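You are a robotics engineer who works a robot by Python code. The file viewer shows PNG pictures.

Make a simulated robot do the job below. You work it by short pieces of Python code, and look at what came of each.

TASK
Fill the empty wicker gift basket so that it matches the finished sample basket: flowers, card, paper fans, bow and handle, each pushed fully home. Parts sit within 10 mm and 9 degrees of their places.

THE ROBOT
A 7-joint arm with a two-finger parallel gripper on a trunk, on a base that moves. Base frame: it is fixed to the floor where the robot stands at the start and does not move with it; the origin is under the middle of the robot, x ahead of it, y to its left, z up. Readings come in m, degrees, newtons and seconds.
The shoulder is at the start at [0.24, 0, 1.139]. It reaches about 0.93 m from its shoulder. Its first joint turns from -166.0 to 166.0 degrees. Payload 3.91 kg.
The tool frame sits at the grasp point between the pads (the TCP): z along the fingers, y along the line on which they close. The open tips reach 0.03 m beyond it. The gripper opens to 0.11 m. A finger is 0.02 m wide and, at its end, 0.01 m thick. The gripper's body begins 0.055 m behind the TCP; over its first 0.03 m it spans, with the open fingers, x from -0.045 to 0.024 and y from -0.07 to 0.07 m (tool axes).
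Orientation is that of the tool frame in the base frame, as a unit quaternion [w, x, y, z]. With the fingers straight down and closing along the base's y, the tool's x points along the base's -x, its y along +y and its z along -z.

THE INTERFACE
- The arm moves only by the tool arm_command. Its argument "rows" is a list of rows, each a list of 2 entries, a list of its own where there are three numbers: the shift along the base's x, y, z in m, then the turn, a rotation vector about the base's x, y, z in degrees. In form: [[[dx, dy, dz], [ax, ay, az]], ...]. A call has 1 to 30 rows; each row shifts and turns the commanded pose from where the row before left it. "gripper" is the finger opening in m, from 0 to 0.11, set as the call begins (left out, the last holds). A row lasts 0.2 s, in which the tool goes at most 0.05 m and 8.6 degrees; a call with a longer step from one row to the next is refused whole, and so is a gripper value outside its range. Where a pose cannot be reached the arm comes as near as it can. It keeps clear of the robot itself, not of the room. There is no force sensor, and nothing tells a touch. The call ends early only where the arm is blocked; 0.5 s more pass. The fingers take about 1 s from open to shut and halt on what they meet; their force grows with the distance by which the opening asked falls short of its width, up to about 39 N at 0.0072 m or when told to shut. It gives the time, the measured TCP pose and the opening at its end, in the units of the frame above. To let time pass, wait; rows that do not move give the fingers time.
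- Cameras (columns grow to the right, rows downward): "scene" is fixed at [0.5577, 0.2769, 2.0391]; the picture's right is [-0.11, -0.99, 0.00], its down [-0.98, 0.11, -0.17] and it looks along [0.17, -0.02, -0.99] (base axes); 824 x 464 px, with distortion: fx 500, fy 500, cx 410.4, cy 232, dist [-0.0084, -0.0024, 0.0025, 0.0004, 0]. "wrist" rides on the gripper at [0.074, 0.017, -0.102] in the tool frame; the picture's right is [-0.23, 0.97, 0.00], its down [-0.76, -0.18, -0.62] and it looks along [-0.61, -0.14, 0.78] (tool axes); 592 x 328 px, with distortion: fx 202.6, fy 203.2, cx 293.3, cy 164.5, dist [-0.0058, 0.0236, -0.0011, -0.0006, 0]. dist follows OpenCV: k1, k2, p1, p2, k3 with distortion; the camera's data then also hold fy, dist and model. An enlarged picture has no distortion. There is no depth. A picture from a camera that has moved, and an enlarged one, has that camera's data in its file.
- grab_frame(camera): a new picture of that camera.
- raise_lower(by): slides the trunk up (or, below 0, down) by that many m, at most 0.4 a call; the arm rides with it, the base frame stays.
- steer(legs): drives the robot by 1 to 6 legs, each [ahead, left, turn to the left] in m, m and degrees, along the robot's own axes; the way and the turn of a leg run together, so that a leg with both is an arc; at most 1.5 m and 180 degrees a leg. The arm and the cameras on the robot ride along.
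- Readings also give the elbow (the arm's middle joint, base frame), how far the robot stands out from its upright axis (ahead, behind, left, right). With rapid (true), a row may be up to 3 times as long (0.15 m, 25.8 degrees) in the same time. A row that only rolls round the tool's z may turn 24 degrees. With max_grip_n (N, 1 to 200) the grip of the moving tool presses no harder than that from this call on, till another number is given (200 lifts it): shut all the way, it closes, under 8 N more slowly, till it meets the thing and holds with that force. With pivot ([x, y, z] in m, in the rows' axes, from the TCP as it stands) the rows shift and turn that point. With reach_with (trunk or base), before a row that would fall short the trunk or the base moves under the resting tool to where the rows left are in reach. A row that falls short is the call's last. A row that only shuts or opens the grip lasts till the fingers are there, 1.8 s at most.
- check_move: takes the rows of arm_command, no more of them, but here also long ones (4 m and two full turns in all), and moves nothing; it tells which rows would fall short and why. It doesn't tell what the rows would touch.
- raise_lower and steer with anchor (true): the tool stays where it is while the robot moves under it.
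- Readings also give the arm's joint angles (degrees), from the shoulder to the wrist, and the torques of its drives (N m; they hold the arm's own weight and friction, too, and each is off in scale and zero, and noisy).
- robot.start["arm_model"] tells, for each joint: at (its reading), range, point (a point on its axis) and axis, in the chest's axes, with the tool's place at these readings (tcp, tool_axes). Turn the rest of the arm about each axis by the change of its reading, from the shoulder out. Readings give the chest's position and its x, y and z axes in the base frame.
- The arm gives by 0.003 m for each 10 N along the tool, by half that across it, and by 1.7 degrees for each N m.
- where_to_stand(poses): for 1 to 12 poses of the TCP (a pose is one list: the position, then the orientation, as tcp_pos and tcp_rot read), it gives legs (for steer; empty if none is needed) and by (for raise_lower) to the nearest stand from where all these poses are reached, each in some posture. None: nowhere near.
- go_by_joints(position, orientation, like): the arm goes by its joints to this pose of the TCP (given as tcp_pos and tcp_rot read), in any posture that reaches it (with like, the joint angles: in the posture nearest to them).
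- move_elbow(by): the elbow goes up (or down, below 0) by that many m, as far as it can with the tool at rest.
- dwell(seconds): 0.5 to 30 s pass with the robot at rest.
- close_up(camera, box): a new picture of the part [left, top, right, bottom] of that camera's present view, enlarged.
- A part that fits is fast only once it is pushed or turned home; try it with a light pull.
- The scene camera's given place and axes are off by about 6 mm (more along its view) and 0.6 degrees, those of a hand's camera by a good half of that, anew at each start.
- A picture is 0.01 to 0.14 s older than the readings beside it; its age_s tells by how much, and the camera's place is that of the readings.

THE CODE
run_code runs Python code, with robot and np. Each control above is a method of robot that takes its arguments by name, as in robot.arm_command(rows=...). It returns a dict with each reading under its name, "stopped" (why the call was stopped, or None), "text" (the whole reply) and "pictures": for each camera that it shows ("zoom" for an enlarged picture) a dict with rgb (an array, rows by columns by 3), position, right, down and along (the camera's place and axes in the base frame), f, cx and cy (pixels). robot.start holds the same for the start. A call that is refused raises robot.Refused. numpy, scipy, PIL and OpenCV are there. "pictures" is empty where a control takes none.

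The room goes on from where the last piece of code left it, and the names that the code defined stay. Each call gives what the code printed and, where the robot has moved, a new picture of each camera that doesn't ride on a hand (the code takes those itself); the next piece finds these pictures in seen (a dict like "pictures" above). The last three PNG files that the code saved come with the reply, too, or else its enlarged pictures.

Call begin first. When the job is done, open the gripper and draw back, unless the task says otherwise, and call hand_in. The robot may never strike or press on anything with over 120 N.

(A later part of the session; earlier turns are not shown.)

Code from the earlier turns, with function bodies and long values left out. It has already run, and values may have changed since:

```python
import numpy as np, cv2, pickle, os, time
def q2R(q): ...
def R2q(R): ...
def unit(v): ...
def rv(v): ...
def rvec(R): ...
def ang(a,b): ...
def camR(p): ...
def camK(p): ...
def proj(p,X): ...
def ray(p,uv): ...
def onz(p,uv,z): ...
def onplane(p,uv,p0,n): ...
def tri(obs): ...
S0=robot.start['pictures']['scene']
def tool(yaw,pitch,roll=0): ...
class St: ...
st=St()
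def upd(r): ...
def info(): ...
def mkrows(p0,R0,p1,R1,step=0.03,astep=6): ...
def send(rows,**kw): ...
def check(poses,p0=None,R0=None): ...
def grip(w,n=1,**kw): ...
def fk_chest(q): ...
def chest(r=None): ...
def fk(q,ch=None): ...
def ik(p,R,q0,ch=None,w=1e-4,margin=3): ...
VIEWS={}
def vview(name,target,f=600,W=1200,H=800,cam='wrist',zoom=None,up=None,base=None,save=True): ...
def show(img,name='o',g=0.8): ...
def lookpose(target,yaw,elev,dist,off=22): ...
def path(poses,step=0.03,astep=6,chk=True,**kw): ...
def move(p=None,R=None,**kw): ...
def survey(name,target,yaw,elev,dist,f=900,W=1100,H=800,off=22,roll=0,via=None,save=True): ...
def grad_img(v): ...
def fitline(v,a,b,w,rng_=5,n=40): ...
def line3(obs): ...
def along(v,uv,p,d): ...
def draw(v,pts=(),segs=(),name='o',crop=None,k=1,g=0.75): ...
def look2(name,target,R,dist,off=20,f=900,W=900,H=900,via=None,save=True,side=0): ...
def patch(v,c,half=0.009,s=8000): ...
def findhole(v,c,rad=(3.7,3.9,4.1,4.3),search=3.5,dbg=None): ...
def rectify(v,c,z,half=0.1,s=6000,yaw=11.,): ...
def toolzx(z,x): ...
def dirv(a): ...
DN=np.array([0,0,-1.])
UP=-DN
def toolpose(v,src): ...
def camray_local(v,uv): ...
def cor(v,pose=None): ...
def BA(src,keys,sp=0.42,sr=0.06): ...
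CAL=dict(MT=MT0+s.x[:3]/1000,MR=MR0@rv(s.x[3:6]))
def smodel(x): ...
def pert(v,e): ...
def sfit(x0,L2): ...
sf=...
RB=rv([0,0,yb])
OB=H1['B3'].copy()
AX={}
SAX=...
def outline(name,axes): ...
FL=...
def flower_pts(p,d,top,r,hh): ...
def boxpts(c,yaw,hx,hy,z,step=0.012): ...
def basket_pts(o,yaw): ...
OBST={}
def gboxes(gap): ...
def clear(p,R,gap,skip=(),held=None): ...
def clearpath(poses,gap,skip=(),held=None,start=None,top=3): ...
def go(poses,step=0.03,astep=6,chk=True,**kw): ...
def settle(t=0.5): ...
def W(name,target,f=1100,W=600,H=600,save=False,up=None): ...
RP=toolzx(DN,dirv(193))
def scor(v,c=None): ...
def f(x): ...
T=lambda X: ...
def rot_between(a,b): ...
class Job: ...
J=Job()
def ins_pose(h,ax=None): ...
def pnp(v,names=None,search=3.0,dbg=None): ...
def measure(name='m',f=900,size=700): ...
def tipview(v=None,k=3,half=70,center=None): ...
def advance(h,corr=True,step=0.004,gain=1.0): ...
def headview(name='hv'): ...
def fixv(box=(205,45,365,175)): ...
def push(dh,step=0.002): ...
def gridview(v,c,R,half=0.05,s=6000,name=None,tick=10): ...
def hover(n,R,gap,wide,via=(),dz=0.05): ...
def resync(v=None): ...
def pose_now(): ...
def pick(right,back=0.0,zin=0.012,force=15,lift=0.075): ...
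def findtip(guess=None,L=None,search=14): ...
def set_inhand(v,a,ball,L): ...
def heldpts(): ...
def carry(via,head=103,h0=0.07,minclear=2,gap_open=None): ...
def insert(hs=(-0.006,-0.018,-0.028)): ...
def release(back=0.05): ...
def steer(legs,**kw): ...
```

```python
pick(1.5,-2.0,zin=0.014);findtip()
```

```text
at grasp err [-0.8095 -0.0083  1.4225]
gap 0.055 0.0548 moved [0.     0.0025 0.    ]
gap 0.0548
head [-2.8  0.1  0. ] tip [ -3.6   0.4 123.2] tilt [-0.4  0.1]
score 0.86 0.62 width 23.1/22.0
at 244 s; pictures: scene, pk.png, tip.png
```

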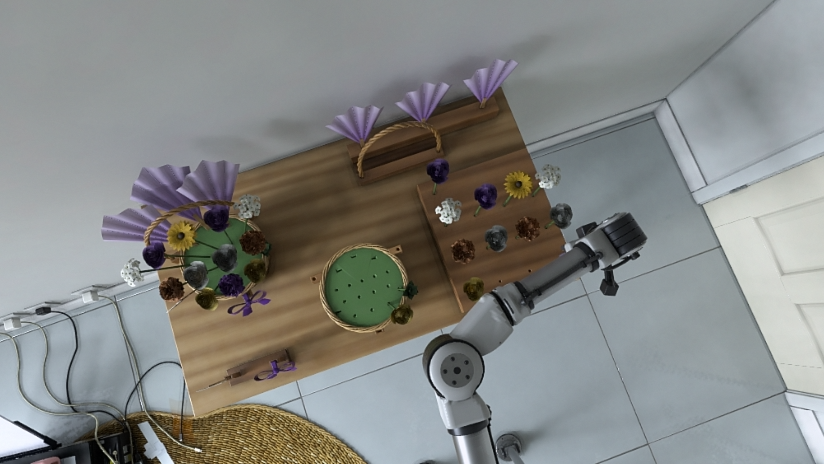

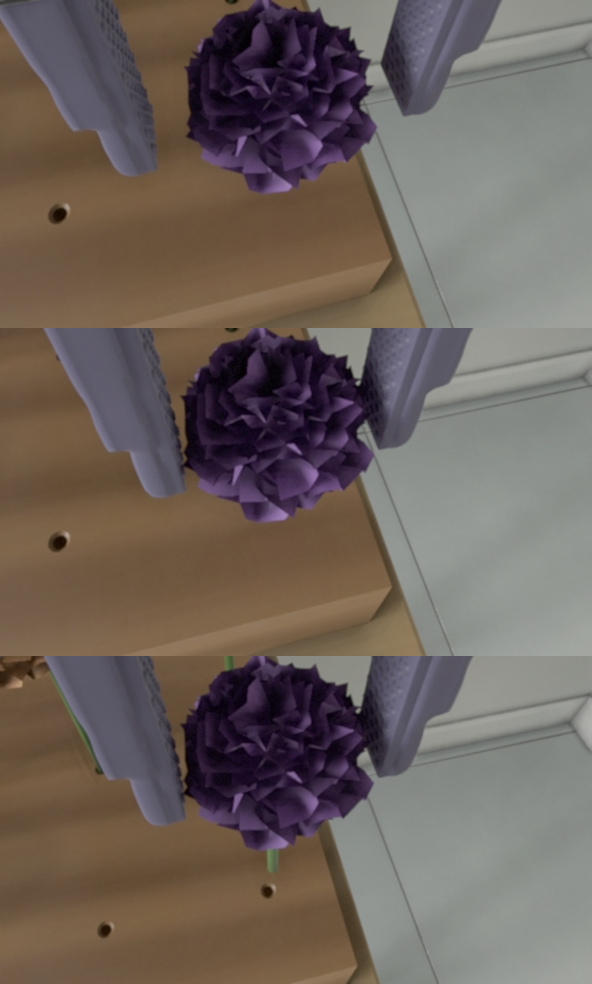

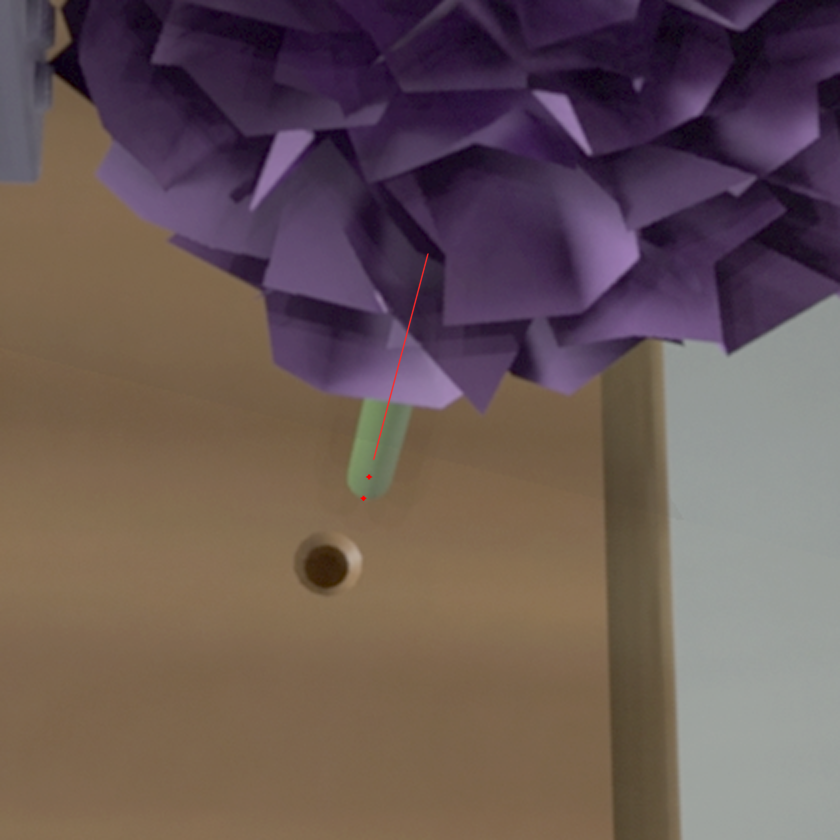

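```python
carry([(np.array([0.63,-0.08,1.10]),RP),(np.array([0.54,0.22,1.11]),toolzx([0.2,0.05,-1],dirv(130)))])
```

```text
path [(-0.5, 'p_F3', 'held', 2), (21.0, 'basket', 'held', 3), (31.5, 'rack', 'held', 0)] 
insert [(7.5, 'p_F3', 'held', 0), (29.5, 'basket', 'tipB', 0), (65.1, 'p_S', 'held', 0)]
Traceback (most recent call last):
  File "code56", line 1, in <module>
    carry([(np.array([0.63,-0.08,1.10]),RP),(np.array([0.54,0.22,1.11]),toolzx([0.2,0.05,-1],dirv(130)))])
    ~~~~~^^^^^^^^^^^^^^^^^^^^^^^^^^^^^^^^^^^^^^^^^^^^^^^^^^^^^^^^^^^^^^^^^^^^^^^^^^^^^^^^^^^^^^^^^^^^^^^^^
AssertionError
at 244 s; pictures: none, as the robot has not moved
```

```python
carry([(np.array([0.63,-0.08,1.13]),RP),(np.array([0.53,0.25,1.14]),toolzx([0.2,0.05,-1],dirv(130)))],h0=0.10)
```

```text
path [(21.0, 'basket', 'held', 3), (28.4, 'p_F3', 'held', 3), (31.9, 'rack', 'held', 0)] 
insert [(7.5, 'p_F3', 'held', 0), (29.5, 'basket', 'tipB', 0), (65.1, 'p_S', 'held', 0)]
q [-82.7  83.   80.8 131.7 -70.3 -84.6  40.8] elbow [0.1391, 0.514, 1.1111]
holes 9 res 0.03 shift [-0.4 -0.1 -0. ] | h 26.9 lat(tool) [ 1.5 -1.2] ang 0.25 | lag 1.9 gap 54.8
holes 8 res 0.04 shift [-0.2  0.3 -0.2] | h 11.2 lat(tool) [0.4 1.2] ang 0.27 | lag -1.8 gap 54.8
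holes 8 res 0.03 shift [-0.8  0.3  0.7] | h 5.3 lat(tool) [0.7 0.1] ang 0.32 | lag -1.5 gap 54.8
at 254 s; pictures: scene, o.png
```

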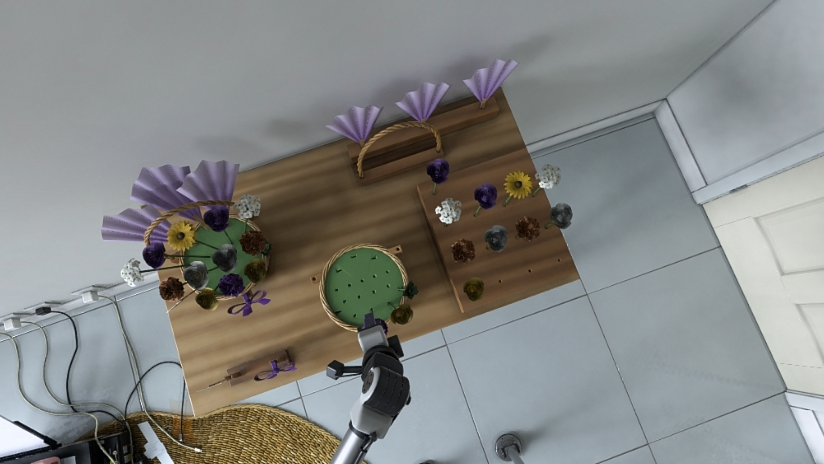

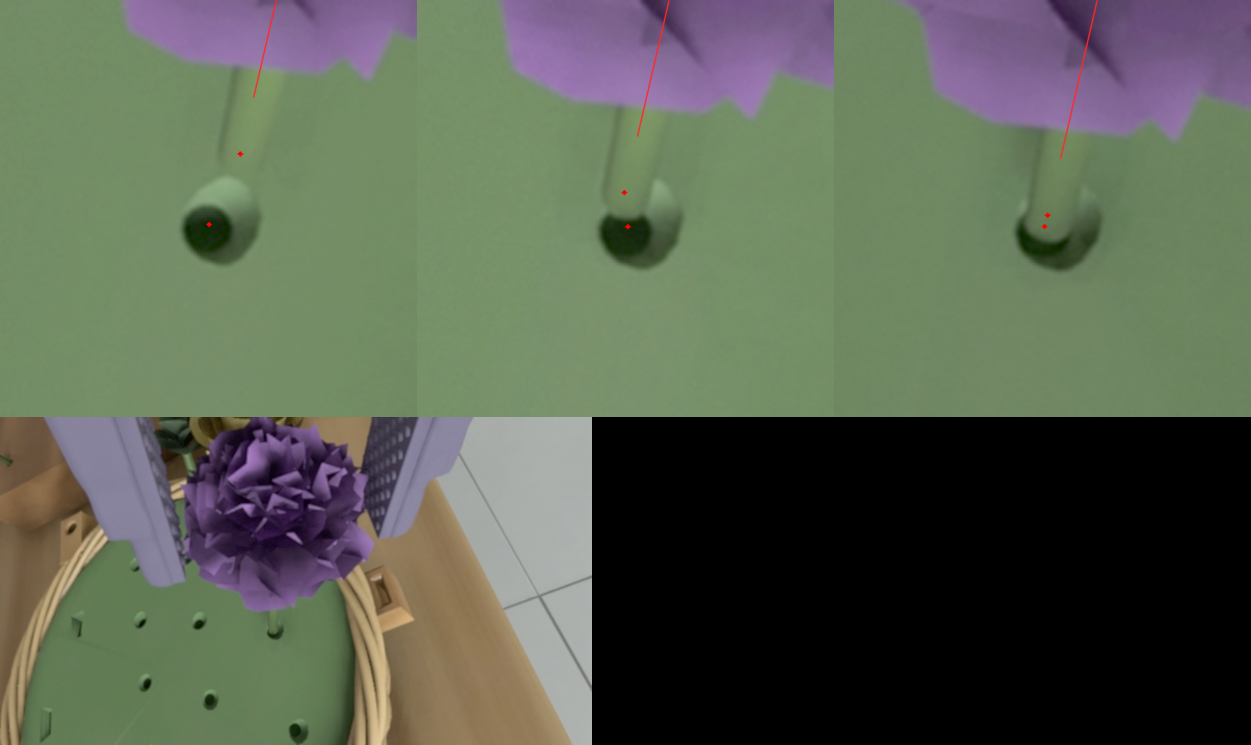

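```python
insert()
```

```text
holes 7 res 0.05 shift [-0.4  0.5 -0.2] | h -5.3 lat(tool) [-1. -0.] ang 0.28 | lag -0.7 gap 54.8
holes 8 res 0.04 shift [-0.7  0.5  0.5] | h -18.6 lat(tool) [-1.1 -0.1] ang 0.07 | lag -1.3 gap 54.8
holes 8 res 0.06 shift [-1.1 -0.  -0.1] | h -27.2 lat(tool) [ 1.1 -0.4] ang 0.25 | lag -0.5 gap 54.8
holes 8 res 0.05 shift [-1.4  0.5  0.6] | h -33.1 lat(tool) [ 1.1 -0.3] ang 0.07 | lag 3.3 gap 54.8
at 261 s; pictures: scene, o.png
```

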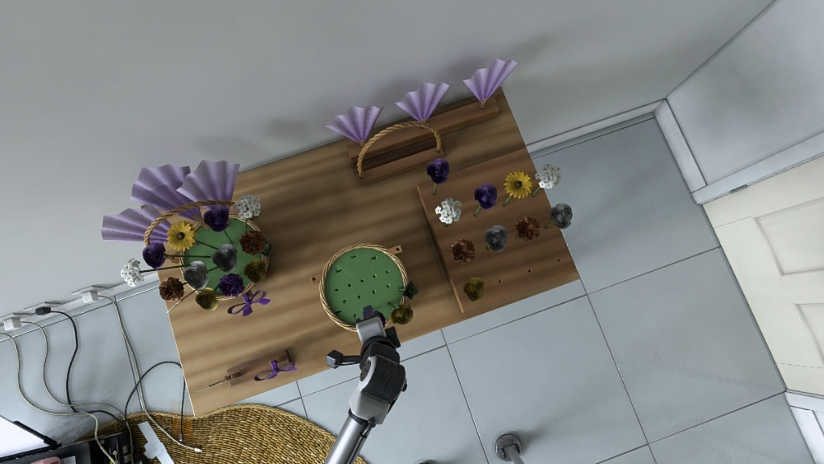

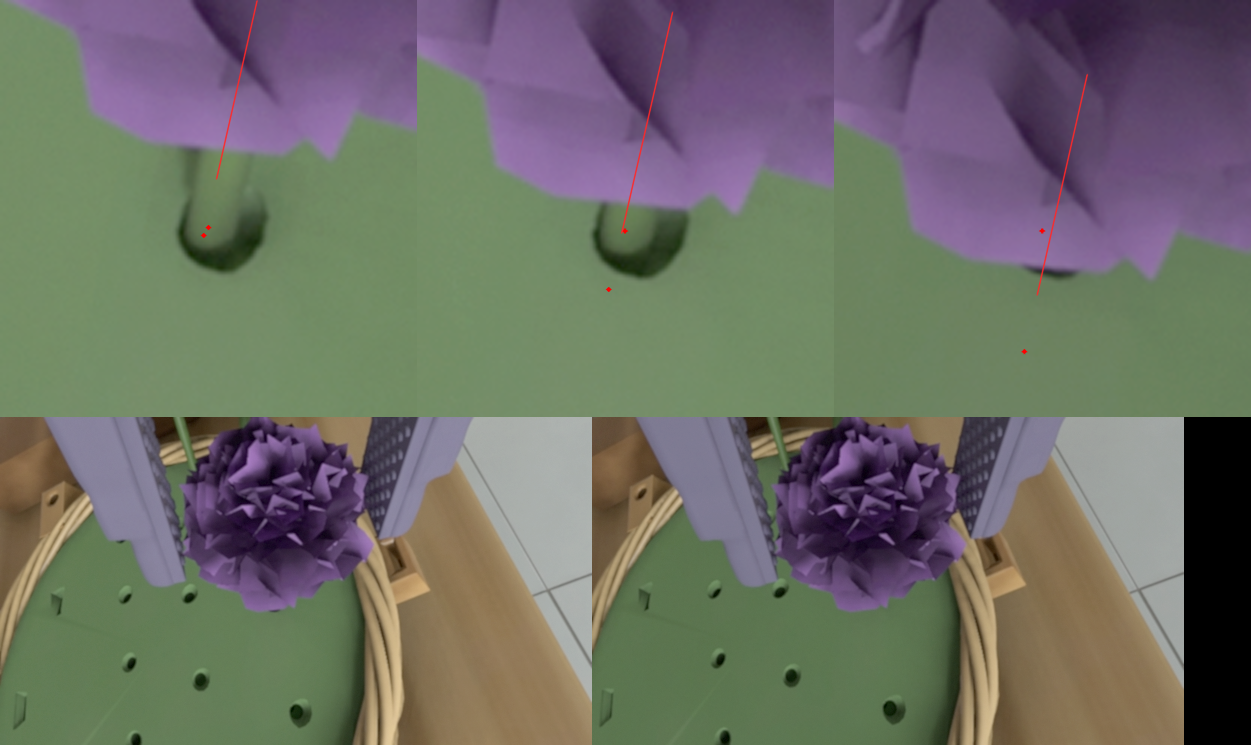

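```python
J.open=0.068;release()
_=hover('olive1',RP,0.068,0.014,via=[(st.cp+[0,0,0.06],st.cR),(np.array([0.58,0.2,1.07]),toolzx(DN,dirv(160)))])
```

```text
path [(16.8, 'olive1', 'tipA', 3), (30.9, 'p_F2', 'tipB', 0), (43.3, 'brown1', 'box', 3)] grasp [(13.7, 'brown1', 'box', 0), (34.2, 'grey1', 'body', 0), (45.0, 'rack', 'tipA', 0)]
offset [-0.1483 -0.6051  0.9437] q [-39.   94.6  92.3 107.2 -93.7 -86.7 -69.4] elbow [0.3872, 0.4125, 1.1714]
at 271 s; pictures: scene, rel.png, o.png
```

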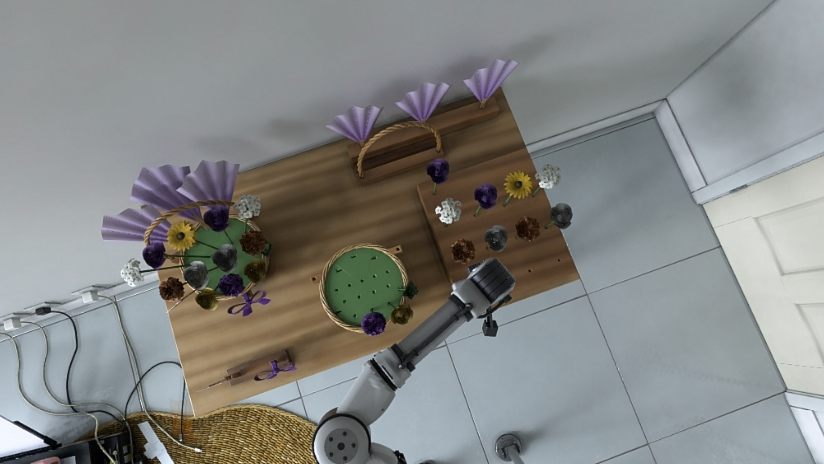

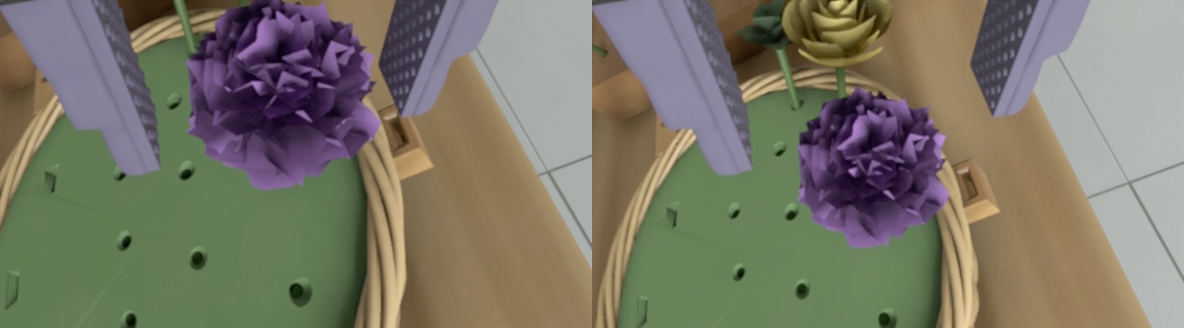

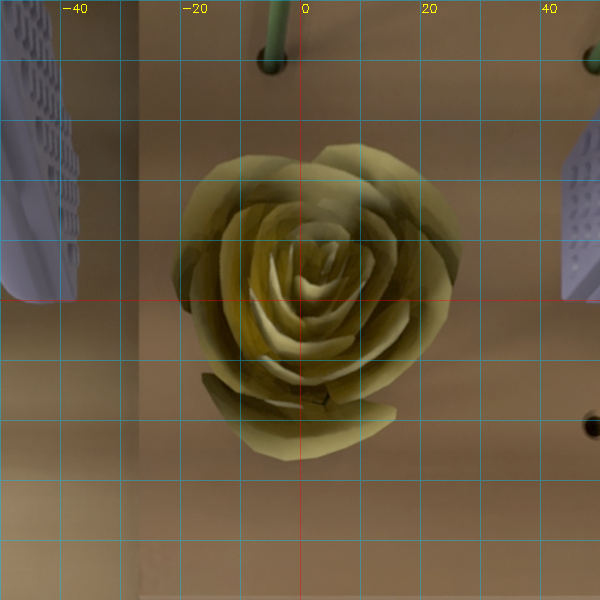

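```python
def ins_pose(h,ax=None):
    p,d=ax or J.ax
    R=rot_between(UP,d)@J.gp[1];R=rot_between(R@J.dir,-d)@R
    return p+d*h-R@J.tip,R
RL=toolzx(DN,dirv(103))
_=hover('olive1',RL,0.068,0.014,via=[(st.cp+[0,0,0.05],st.cR)])
```

```text
path [(7.2, 'brown1', 'finA', 2), (17.0, 'olive1', 'tipA', 2), (42.8, 'grey1', 'finA', 2)] grasp [(3.5, 'brown1', 'body', 0), (29.2, 'grey1', 'body', 0), (45.0, 'rack', 'tipB', 0)]
offset [ 2.2815  1.5934 -1.2595] q [-39.3  89.6  89.1 107.  -90.  -90.9  20.8] elbow [0.3886, 0.414, 1.1476]
at 275 s; pictures: scene, o.png
```

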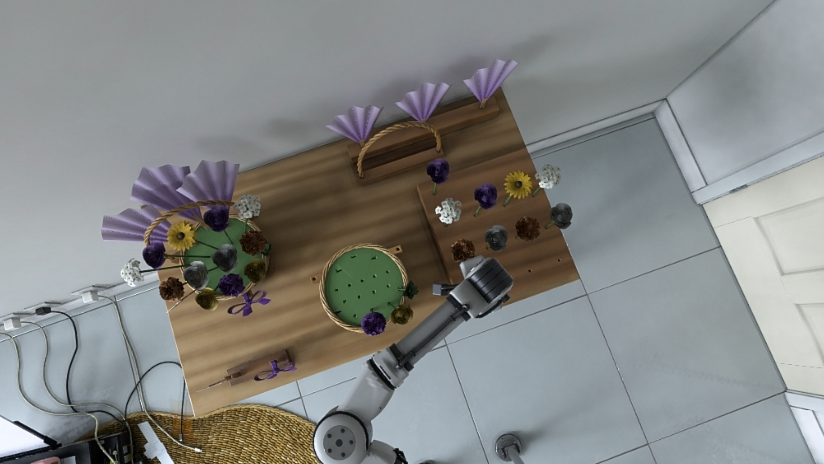

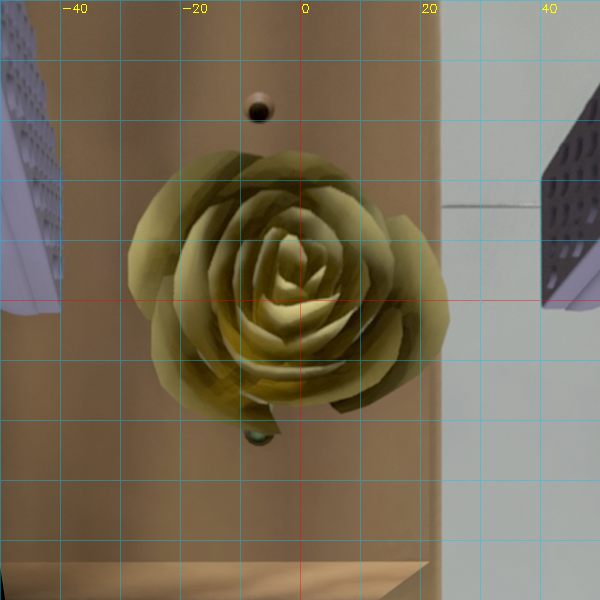

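```python
print(clear(J.c+RL[:,1]*0.002+[0,0,0.017],RL,0.068,skip=['olive1'])[:2])
pick(-1.8,1.0,zin=0.017);findtip()
```

```text
[(np.float64(0.005449574282450336), 'brown1', 'finA'), (np.float64(0.02981925986328453), 'grey1', 'body')]
at grasp err [0.8977 2.2158 0.4761]
gap 0.0534 0.0531 moved [-0.1217 -0.05   -0.    ]
OFF by [-2.7 -2.4  2.2] [-0.09  0.07  0.24]
gap 0.0532
head [-0.9 -0.2  0. ] tip [  1.3  -0.8 128.3] tilt [ 1.  -0.3]
score 1.50 1.19 width 22.7/21.6
at 286 s; pictures: scene, pk.png, tip.png
```

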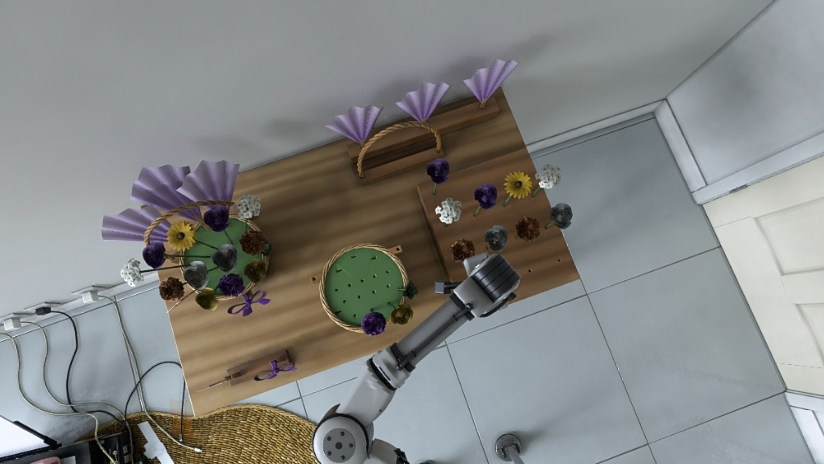

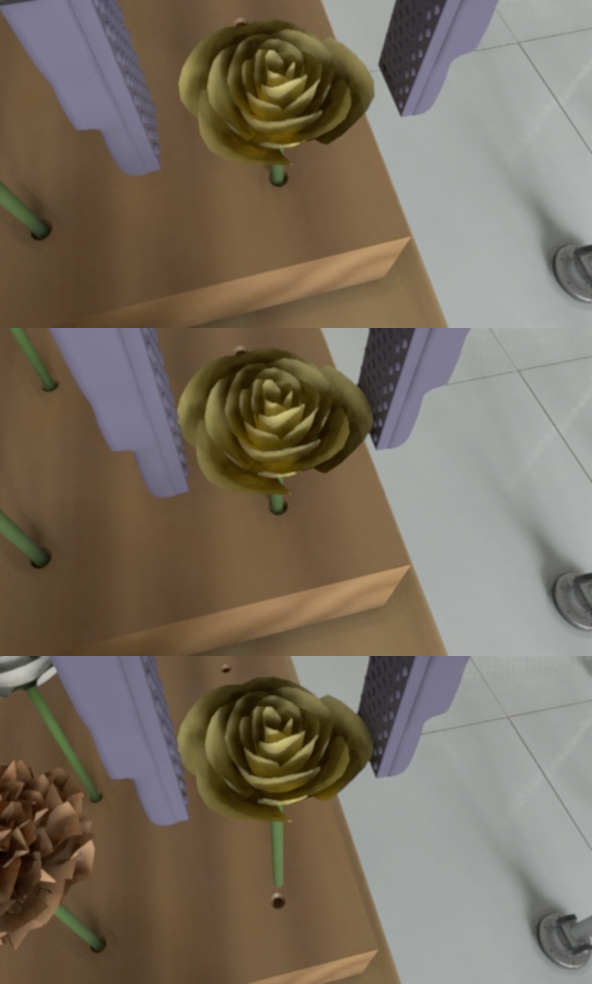

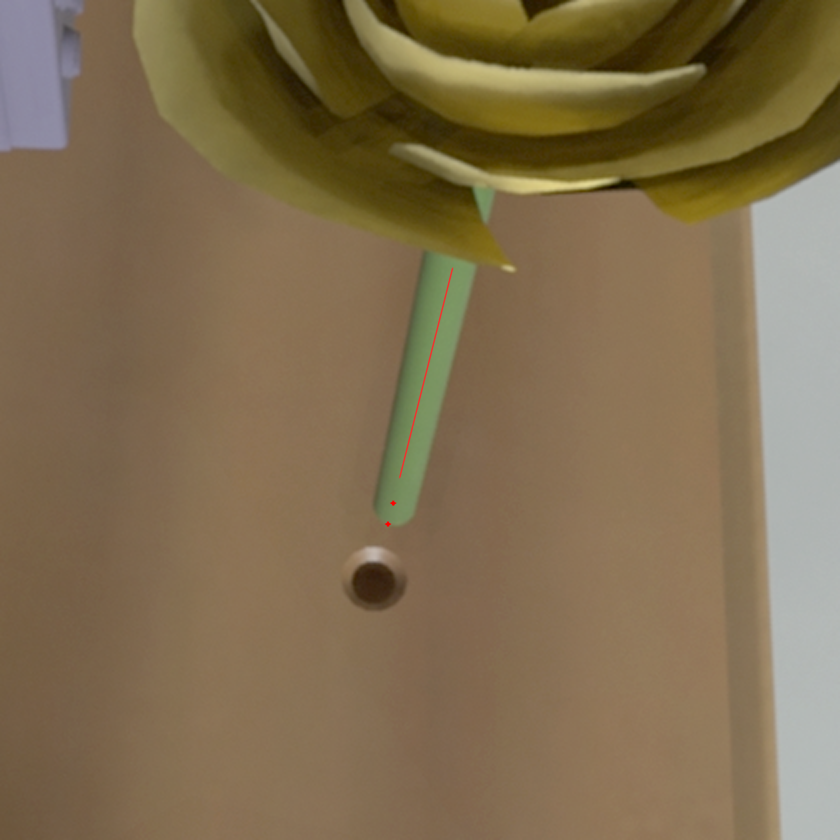

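```python
k1=cor(VIEWS['k1']);k2=cor(VIEWS['k2']);Ss=scor(S0)
print('knot',tri([(k1,(810,422)),(k2,(597,432))]));print('card slot',tri([(k1,(560,330)),(k2,(468,222))]))
OBST['bow']=np.array([[0.485+0.01*t,0.61-0.045*t,0.85,0.035] for t in (-1,0,1)])
OBST['card']=np.array([[0.46,0.735,z,0.012] for z in np.arange(0.8,0.92,0.01)]+[[0.46,0.735,0.925,0.04]])
carry([(np.array([0.60,0.14,1.13]),RL),(np.array([0.52,0.36,1.14]),toolzx([0.2,0.0,-1],dirv(103)))],h0=0.10)
```

```text
knot (array([0.486 , 0.6026, 0.8446]), array([0.1724, 0.1724]))
card slot (array([0.4828, 0.7147, 0.8382]), array([0.2859, 0.2859]))
path [(13.5, 'basket', 'held', 3), (21.8, 'brown1', 'tipA', 0), (27.3, 'p_F2', 'held', 3)] 
insert [(6.9, 'p_F2', 'held', 0), (39.1, 'basket', 'tipB', 0), (66.4, 'p_F3', 'held', 0)]
q [-91.1  71.3  71.9 119.9 -85.  -84.2  63.6] elbow [0.0846, 0.4998, 1.0353]
holes 8 res 0.04 shift [-1.   0.2  0. ] | h 25.2 lat(tool) [-0.3 -0.9] ang 0.19 | lag 0.2 gap 53.1
holes 7 res 0.06 shift [-0.1 -0.3  0.1] | h 13.3 lat(tool) [ 0.4 -0.1] ang 0.13 | lag 0.3 gap 53.1
holes 6 res 0.03 shift [ 0.2 -0.5  0.4] | h 4.8 lat(tool) [-0.2 -0.2] ang 0.16 | lag 0.1 gap 53.1
at 294 s; pictures: scene, o.png
```

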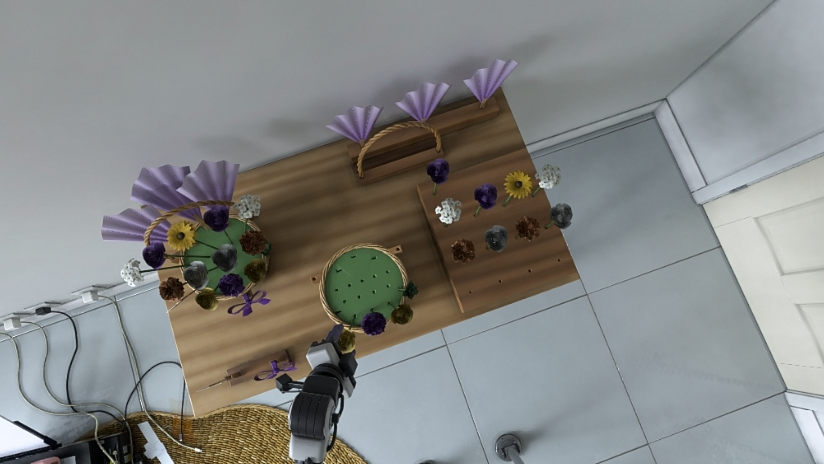

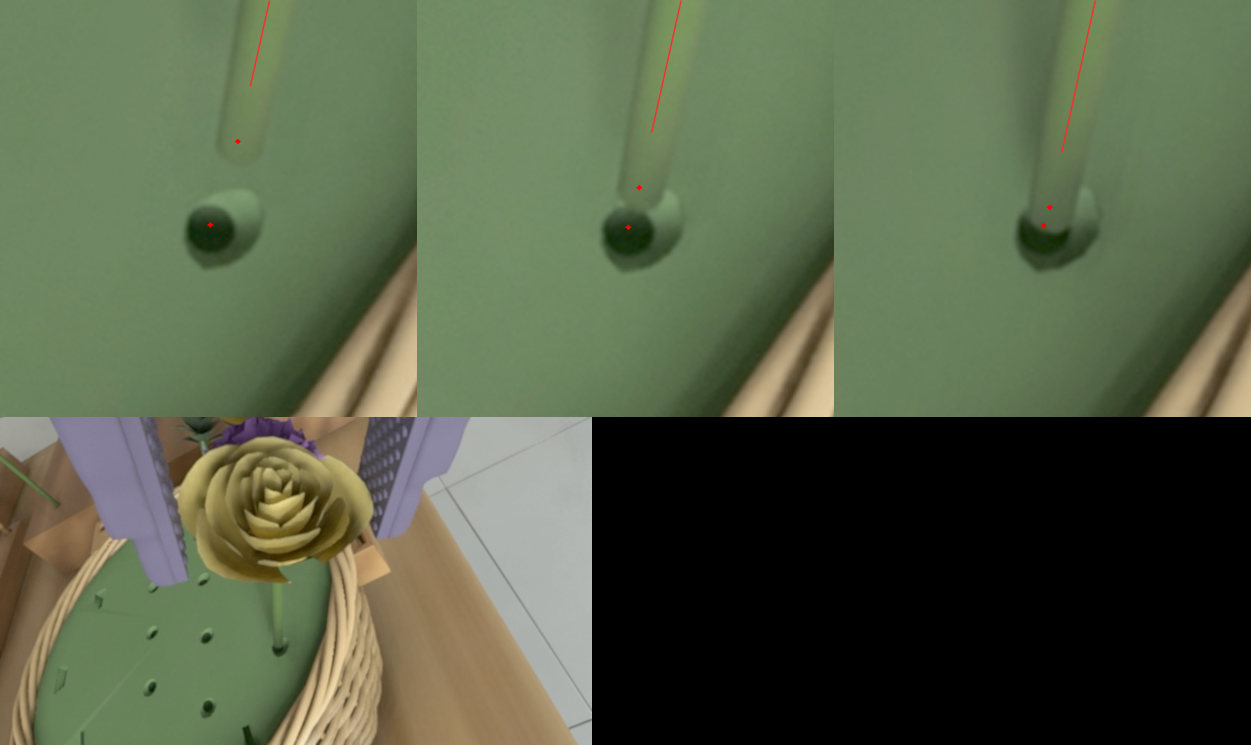

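```python
insert()
if J.m['h']<-0.031: J.open=0.068;release()
```

```text
holes 5 res 0.07 shift [-0.3 -0.1 -0.1] | h -5.7 lat(tool) [-0.9  0.4] ang 0.38 | lag 0.4 gap 53.1
holes 5 res 0.04 shift [-1.  -0.4 -0.2] | h -17.8 lat(tool) [-0.1  0.7] ang 0.17 | lag 0.6 gap 53.1
holes 5 res 0.03 shift [-1.8 -0.4 -0.3] | h -27.2 lat(tool) [-0.7 -0.3] ang 0.35 | lag 1.4 gap 53.1
OFF by [-1.3  1.   4.2] [ 0.02 -0.3   0.17]
holes 5 res 0.04 shift [-1. -1.  0.] | h -33.3 lat(tool) [-0.4 -0.2] ang 0.29 | lag 4.9 gap 53.1
at 305 s; pictures: scene, o.png, rel.png
```

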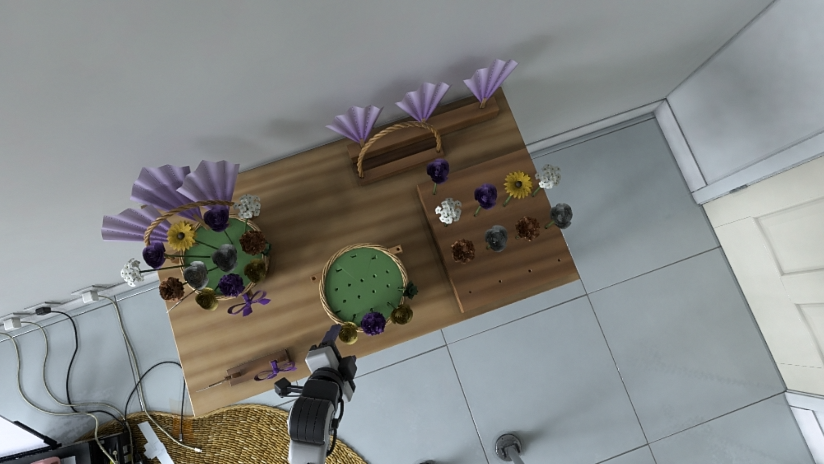

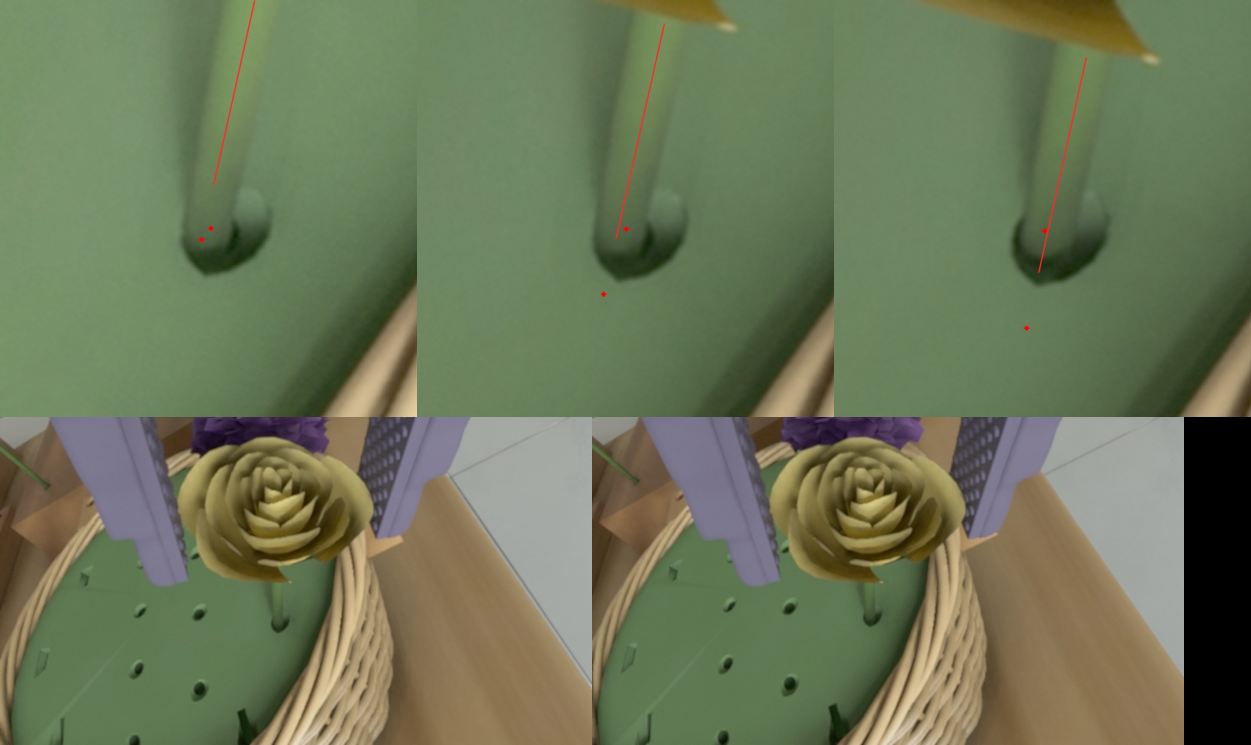

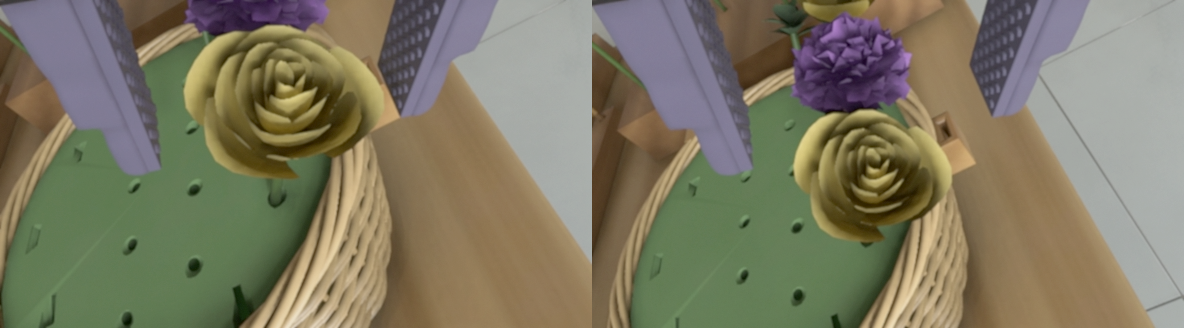

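```python
def spin_pose(hole,n,a,zin,wide,up=0.0):
    p,d=AX[hole];R=rv(d*a)@rot_between(UP,d)@RL
    return p+d*(FL[n]['top']+0.0145-wide+zin+up),R
for hole,n,wide,gap in (('F2','pcarn',0.017,0.065),('F3','olive2',0.014,0.066),('S','succ',0.010,0.054)):
    d=AX[hole][1]
    Rp=toolzx(-d,dirv(103));Rt=rot_between(UP,d)@RP
    print(hole,'need',rvec(Rt@Rp.T)@d)
    print([(a,round(float(clear(*spin_pose(hole,n,a,0.016,wide),gap,skip=['p_'+hole])[0][0])*1000)) for a in range(-90,91,15)])
```

```text
F2 need 90.00227673405132
[(-90, -12), (-75, -11), (-60, -7), (-45, 3), (-30, 12), (-15, 21), (0, 30), (15, 21), (30, 12), (45, 2), (60, -7), (75, -12), (90, -12)]
F3 need 86.59723906494767
[(-90, -12), (-75, -12), (-60, -10), (-45, -1), (-30, 5), (-15, 10), (0, 17), (15, 23), (30, 14), (45, 5), (60, -6), (75, -12), (90, -12)]
S need 85.69635539479621
[(-90, -5), (-75, -12), (-60, -12), (-45, -12), (-30, -11), (-15, -6), (0, 4), (15, 12), (30, 18), (45, 19), (60, 14), (75, 6), (90, -5)]
at 305 s; pictures: none, as the robot has not moved
```

```python
def spin(hole,n,a0,a1,wide,gap,zin=0.016,first=True):
    p,d=AX[hole];sp=lambda a,up=0:spin_pose(hole,n,a,zin,wide,up)
    ps=([(st.cp-st.cR[:,2]*0.02,st.cR),sp(a0,0.06)] if first else [])+[sp(a0,0.04)]
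    cl=clearpath(ps,gap);c2=clearpath([sp(a0),sp(a1),sp(a1,0.04)],gap,skip=['p_'+hole],start=ps[-1]);print(cl[0],c2[0]);assert cl[0][0]>3 and c2[0][0]>3
    go(ps,gripper=gap,max_grip_n=200);settle();st.cp=pose_now()[0]
    go([sp(a0,0.012)],step=0.01,chk=False);settle();st.cp=pose_now()[0]
    go([sp(a0)],step=0.006,chk=False);settle();e=pose_now()[0]-sp(a0)[0];a=fixv()
    grip(0.0,max_grip_n=4);settle(0.8);g0=st.gap;b=fixv()
    go([(st.cp-d*0.001,sp(a1)[1])],astep=4,chk=False);settle();c=fixv();print('err',(e*1000).round(1),'gap',g0,st.gap)
    grip(gap,max_grip_n=200);settle();go([sp(a1,0.04)],step=0.01,chk=False);settle()
    return np.hstack([x[:,120:440] for x in (a,b,c,fixv())])
ims=[spin('F2','pcarn',-22.5,22.5,0.017,0.068),spin('F2','pcarn',-22.5,22.5,0.017,0.068,first=False)]
show(np.vstack(ims),g=0.7)
```

```text
(18.8, 'p_F2', 'tipB', 2) (17.1, 'p_F1', 'tipA', 1)
err [-0.7 -1.4  0.3] gap 0.055 0.0546
(18.5, 'p_F2', 'tipB', 0) (17.1, 'p_F1', 'tipA', 1)
err [ 0.6 -0.4  0.4] gap 0.0542 0.0542
at 335 s; pictures: scene, o.png
```

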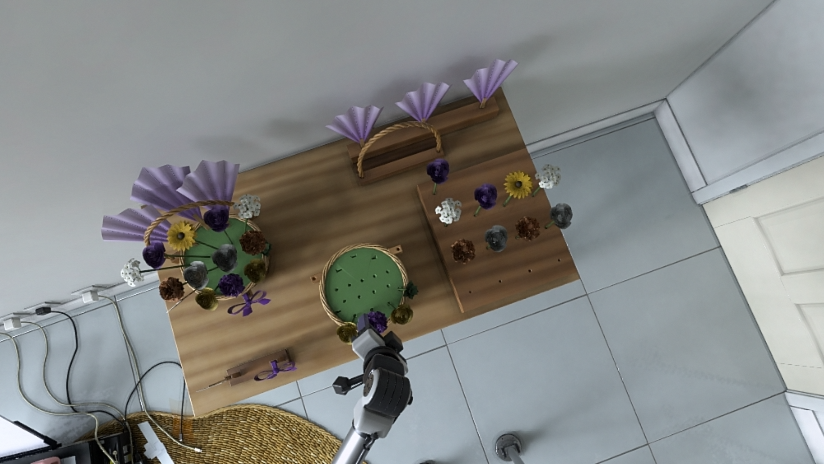

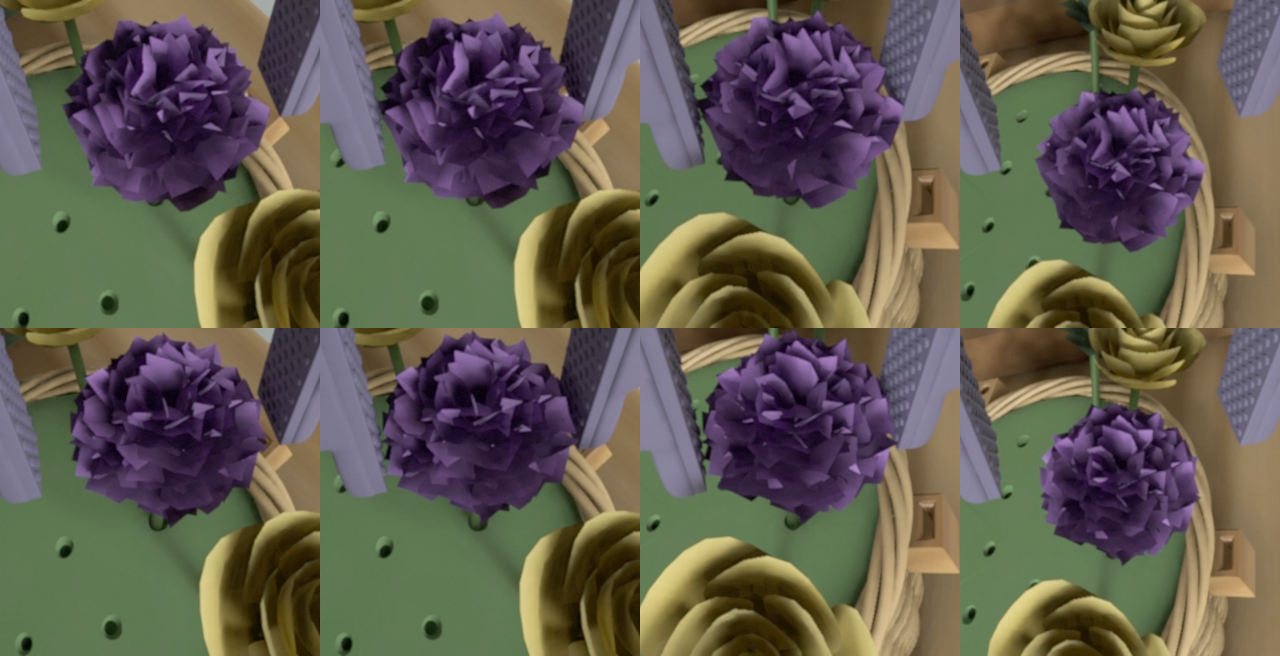

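```python
ims=[spin('F3','olive2',-12,31.3,0.014,0.068),spin('F3','olive2',-12,31.3,0.014,0.068,first=False)]
show(np.vstack(ims),'o1',g=0.7)
go([(st.cp-st.cR[:,2]*0.03,st.cR)])
ims=[spin('S','succ',20,62.8,0.010,0.056),spin('S','succ',20,62.8,0.010,0.056,first=False)]
show(np.vstack(ims),'o2',g=0.7)
```

```text
(22.1, 'p_F3', 'tipB', 2) (11.5, 'p_S', 'tipA', 0)
err [0.  0.2 2.1] gap 0.0462 0.0462
(22.1, 'p_F3', 'tipB', 0) (11.5, 'p_S', 'tipA', 0)
err [-0.3 -0.6  0.1] gap 0.0506 0.0506
(18.9, 'p_F3', 'tipB', 2) (12.3, 'p_F3', 'finA', 1)
err [-0.7  0.1 -0.4] gap 0.0437 0.0437
(18.6, 'p_F3', 'tipA', 0) (12.3, 'p_F3', 'finA', 1)
err [-0.1  1.  -0.3] gap 0.0435 0.0435
at 395 s; pictures: scene, o1.png, o2.png
```

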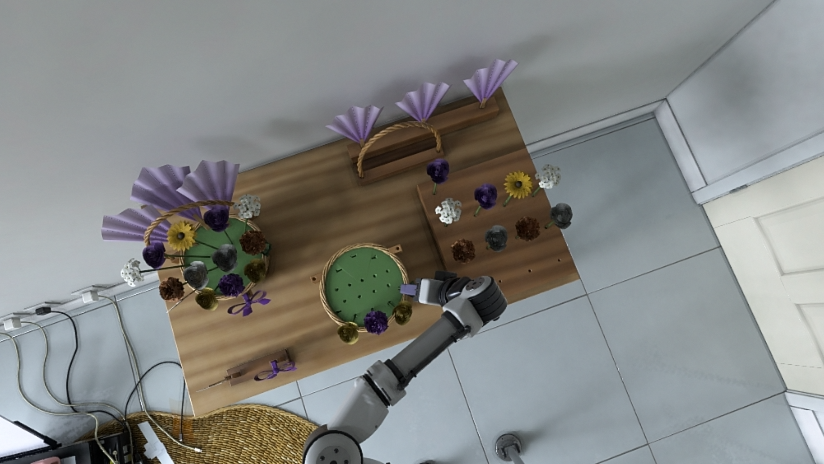

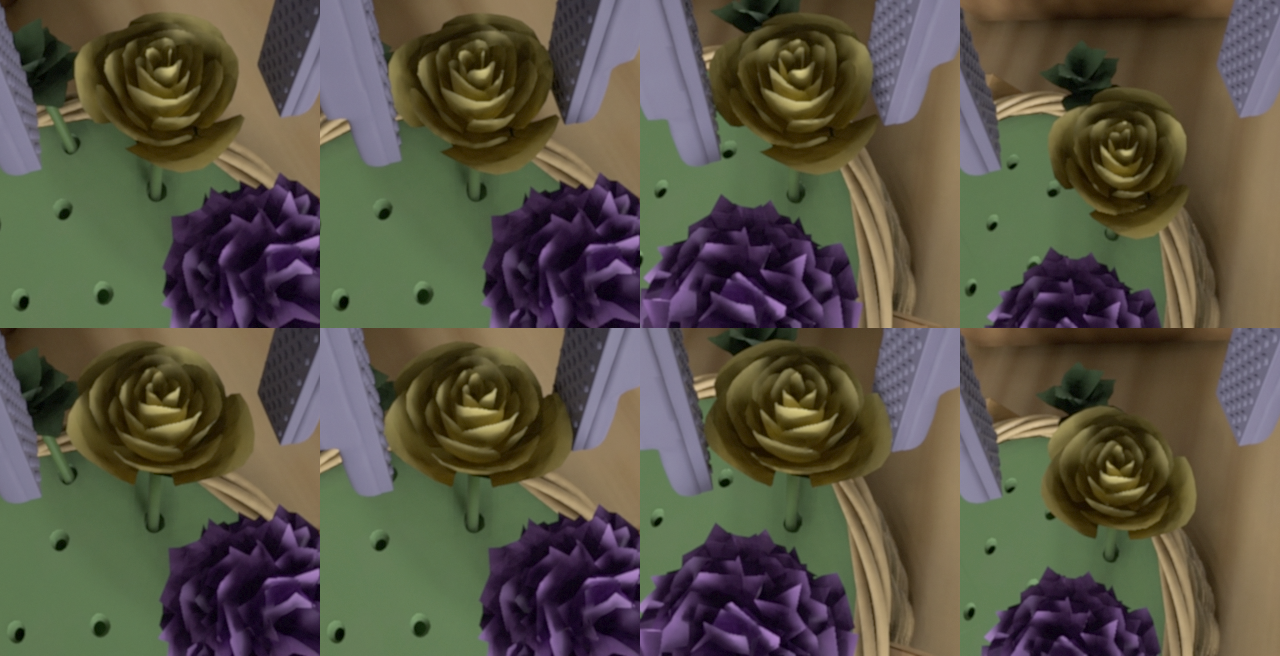

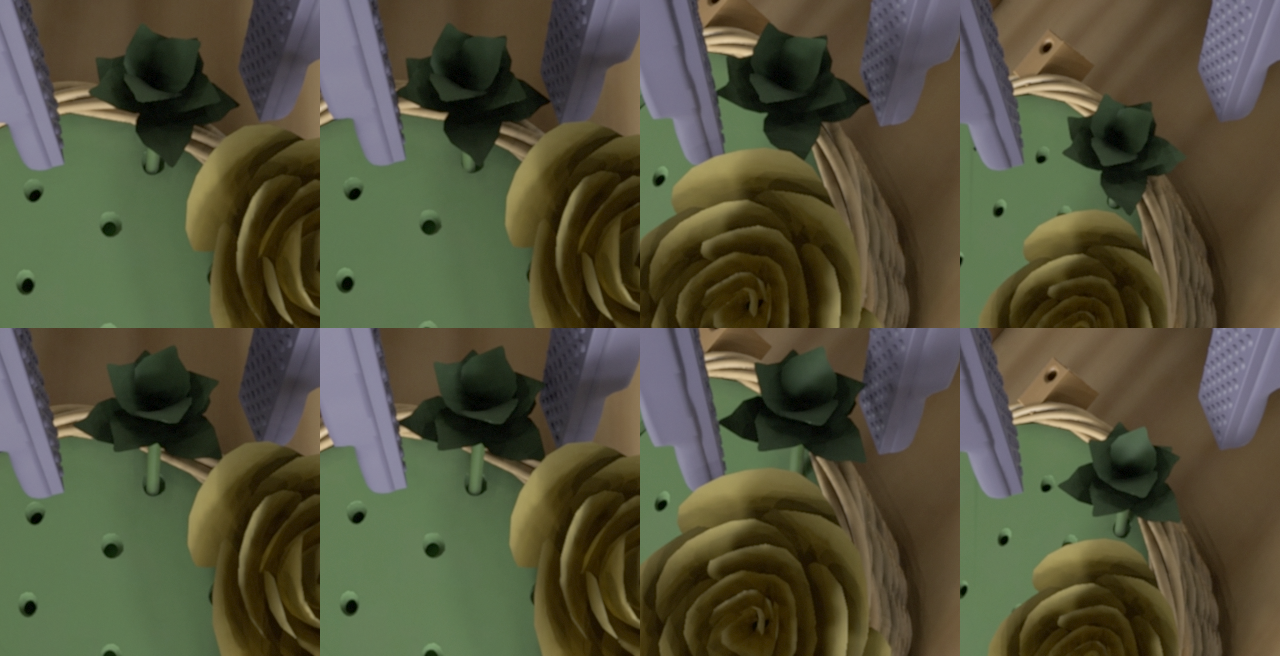

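```python
SO=SAX['B3'][0].copy();RSm=rv([0,0,sf.x[2]])
def rel_pose(cam,Rl,which):
    o,R=(OB,RB) if which=='b' else (SO,RSm)
    Rt=R@Rl;return o+R@np.array(cam)-Rt@CAL['MT'],Rt
def rel_view(name,cam,Rl,tgt,which,via=(),f=1200,W_=1200,H_=560,upv=(0.5,0,1),zoom=None):
    o,R=(OB,RB) if which=='b' else (SO,RSm)
    ps=list(via)+[rel_pose(cam,Rl,which)];cl=clearpath(ps,st.gap);print(cl);assert cl[0][0]>8
    go(ps);settle();st.cp=pose_now()[0];go([ps[-1]],chk=False);settle()
    v=cor(vview(name,o+R@np.array(tgt),f=f,W=W_,H=H_,save=False,up=R@np.array(upv),zoom=zoom));print('cam',R.T@(v['position']-o),st.r['elbow']);return v
Rl=toolzx([0.22,0,-1],[-1,0,0]);cam=[-0.21,-0.04,0.30];tgt=[-0.09,-0.025,0.06]
va=rel_view('cb1',cam,Rl,tgt,'b',via=[(st.cp+[0,0,0.08],st.cR)])
vb=rel_view('cs1',cam,Rl,tgt,'s')
show(np.vstack([va['rgb'],vb['rgb']]),g=0.6)
```

```text
[(22.1, 'p_F3', 'tipA', 0), (26.0, 'p_S', 'tipB', 0), (54.7, 'brown1', 'body', 0)]
cam [-0.2097 -0.0402  0.2986] [0.24, 0.4957, 1.2033]
[(49.3, 's_M3', 'tipA', 0), (57.3, 's_M4', 'tipB', 0), (61.4, 's_M2', 'tipA', 0)]
cam [-0.2107 -0.0411  0.3012] [0.3336, 0.4482, 1.2008]
at 403 s; pictures: scene, o.png
```

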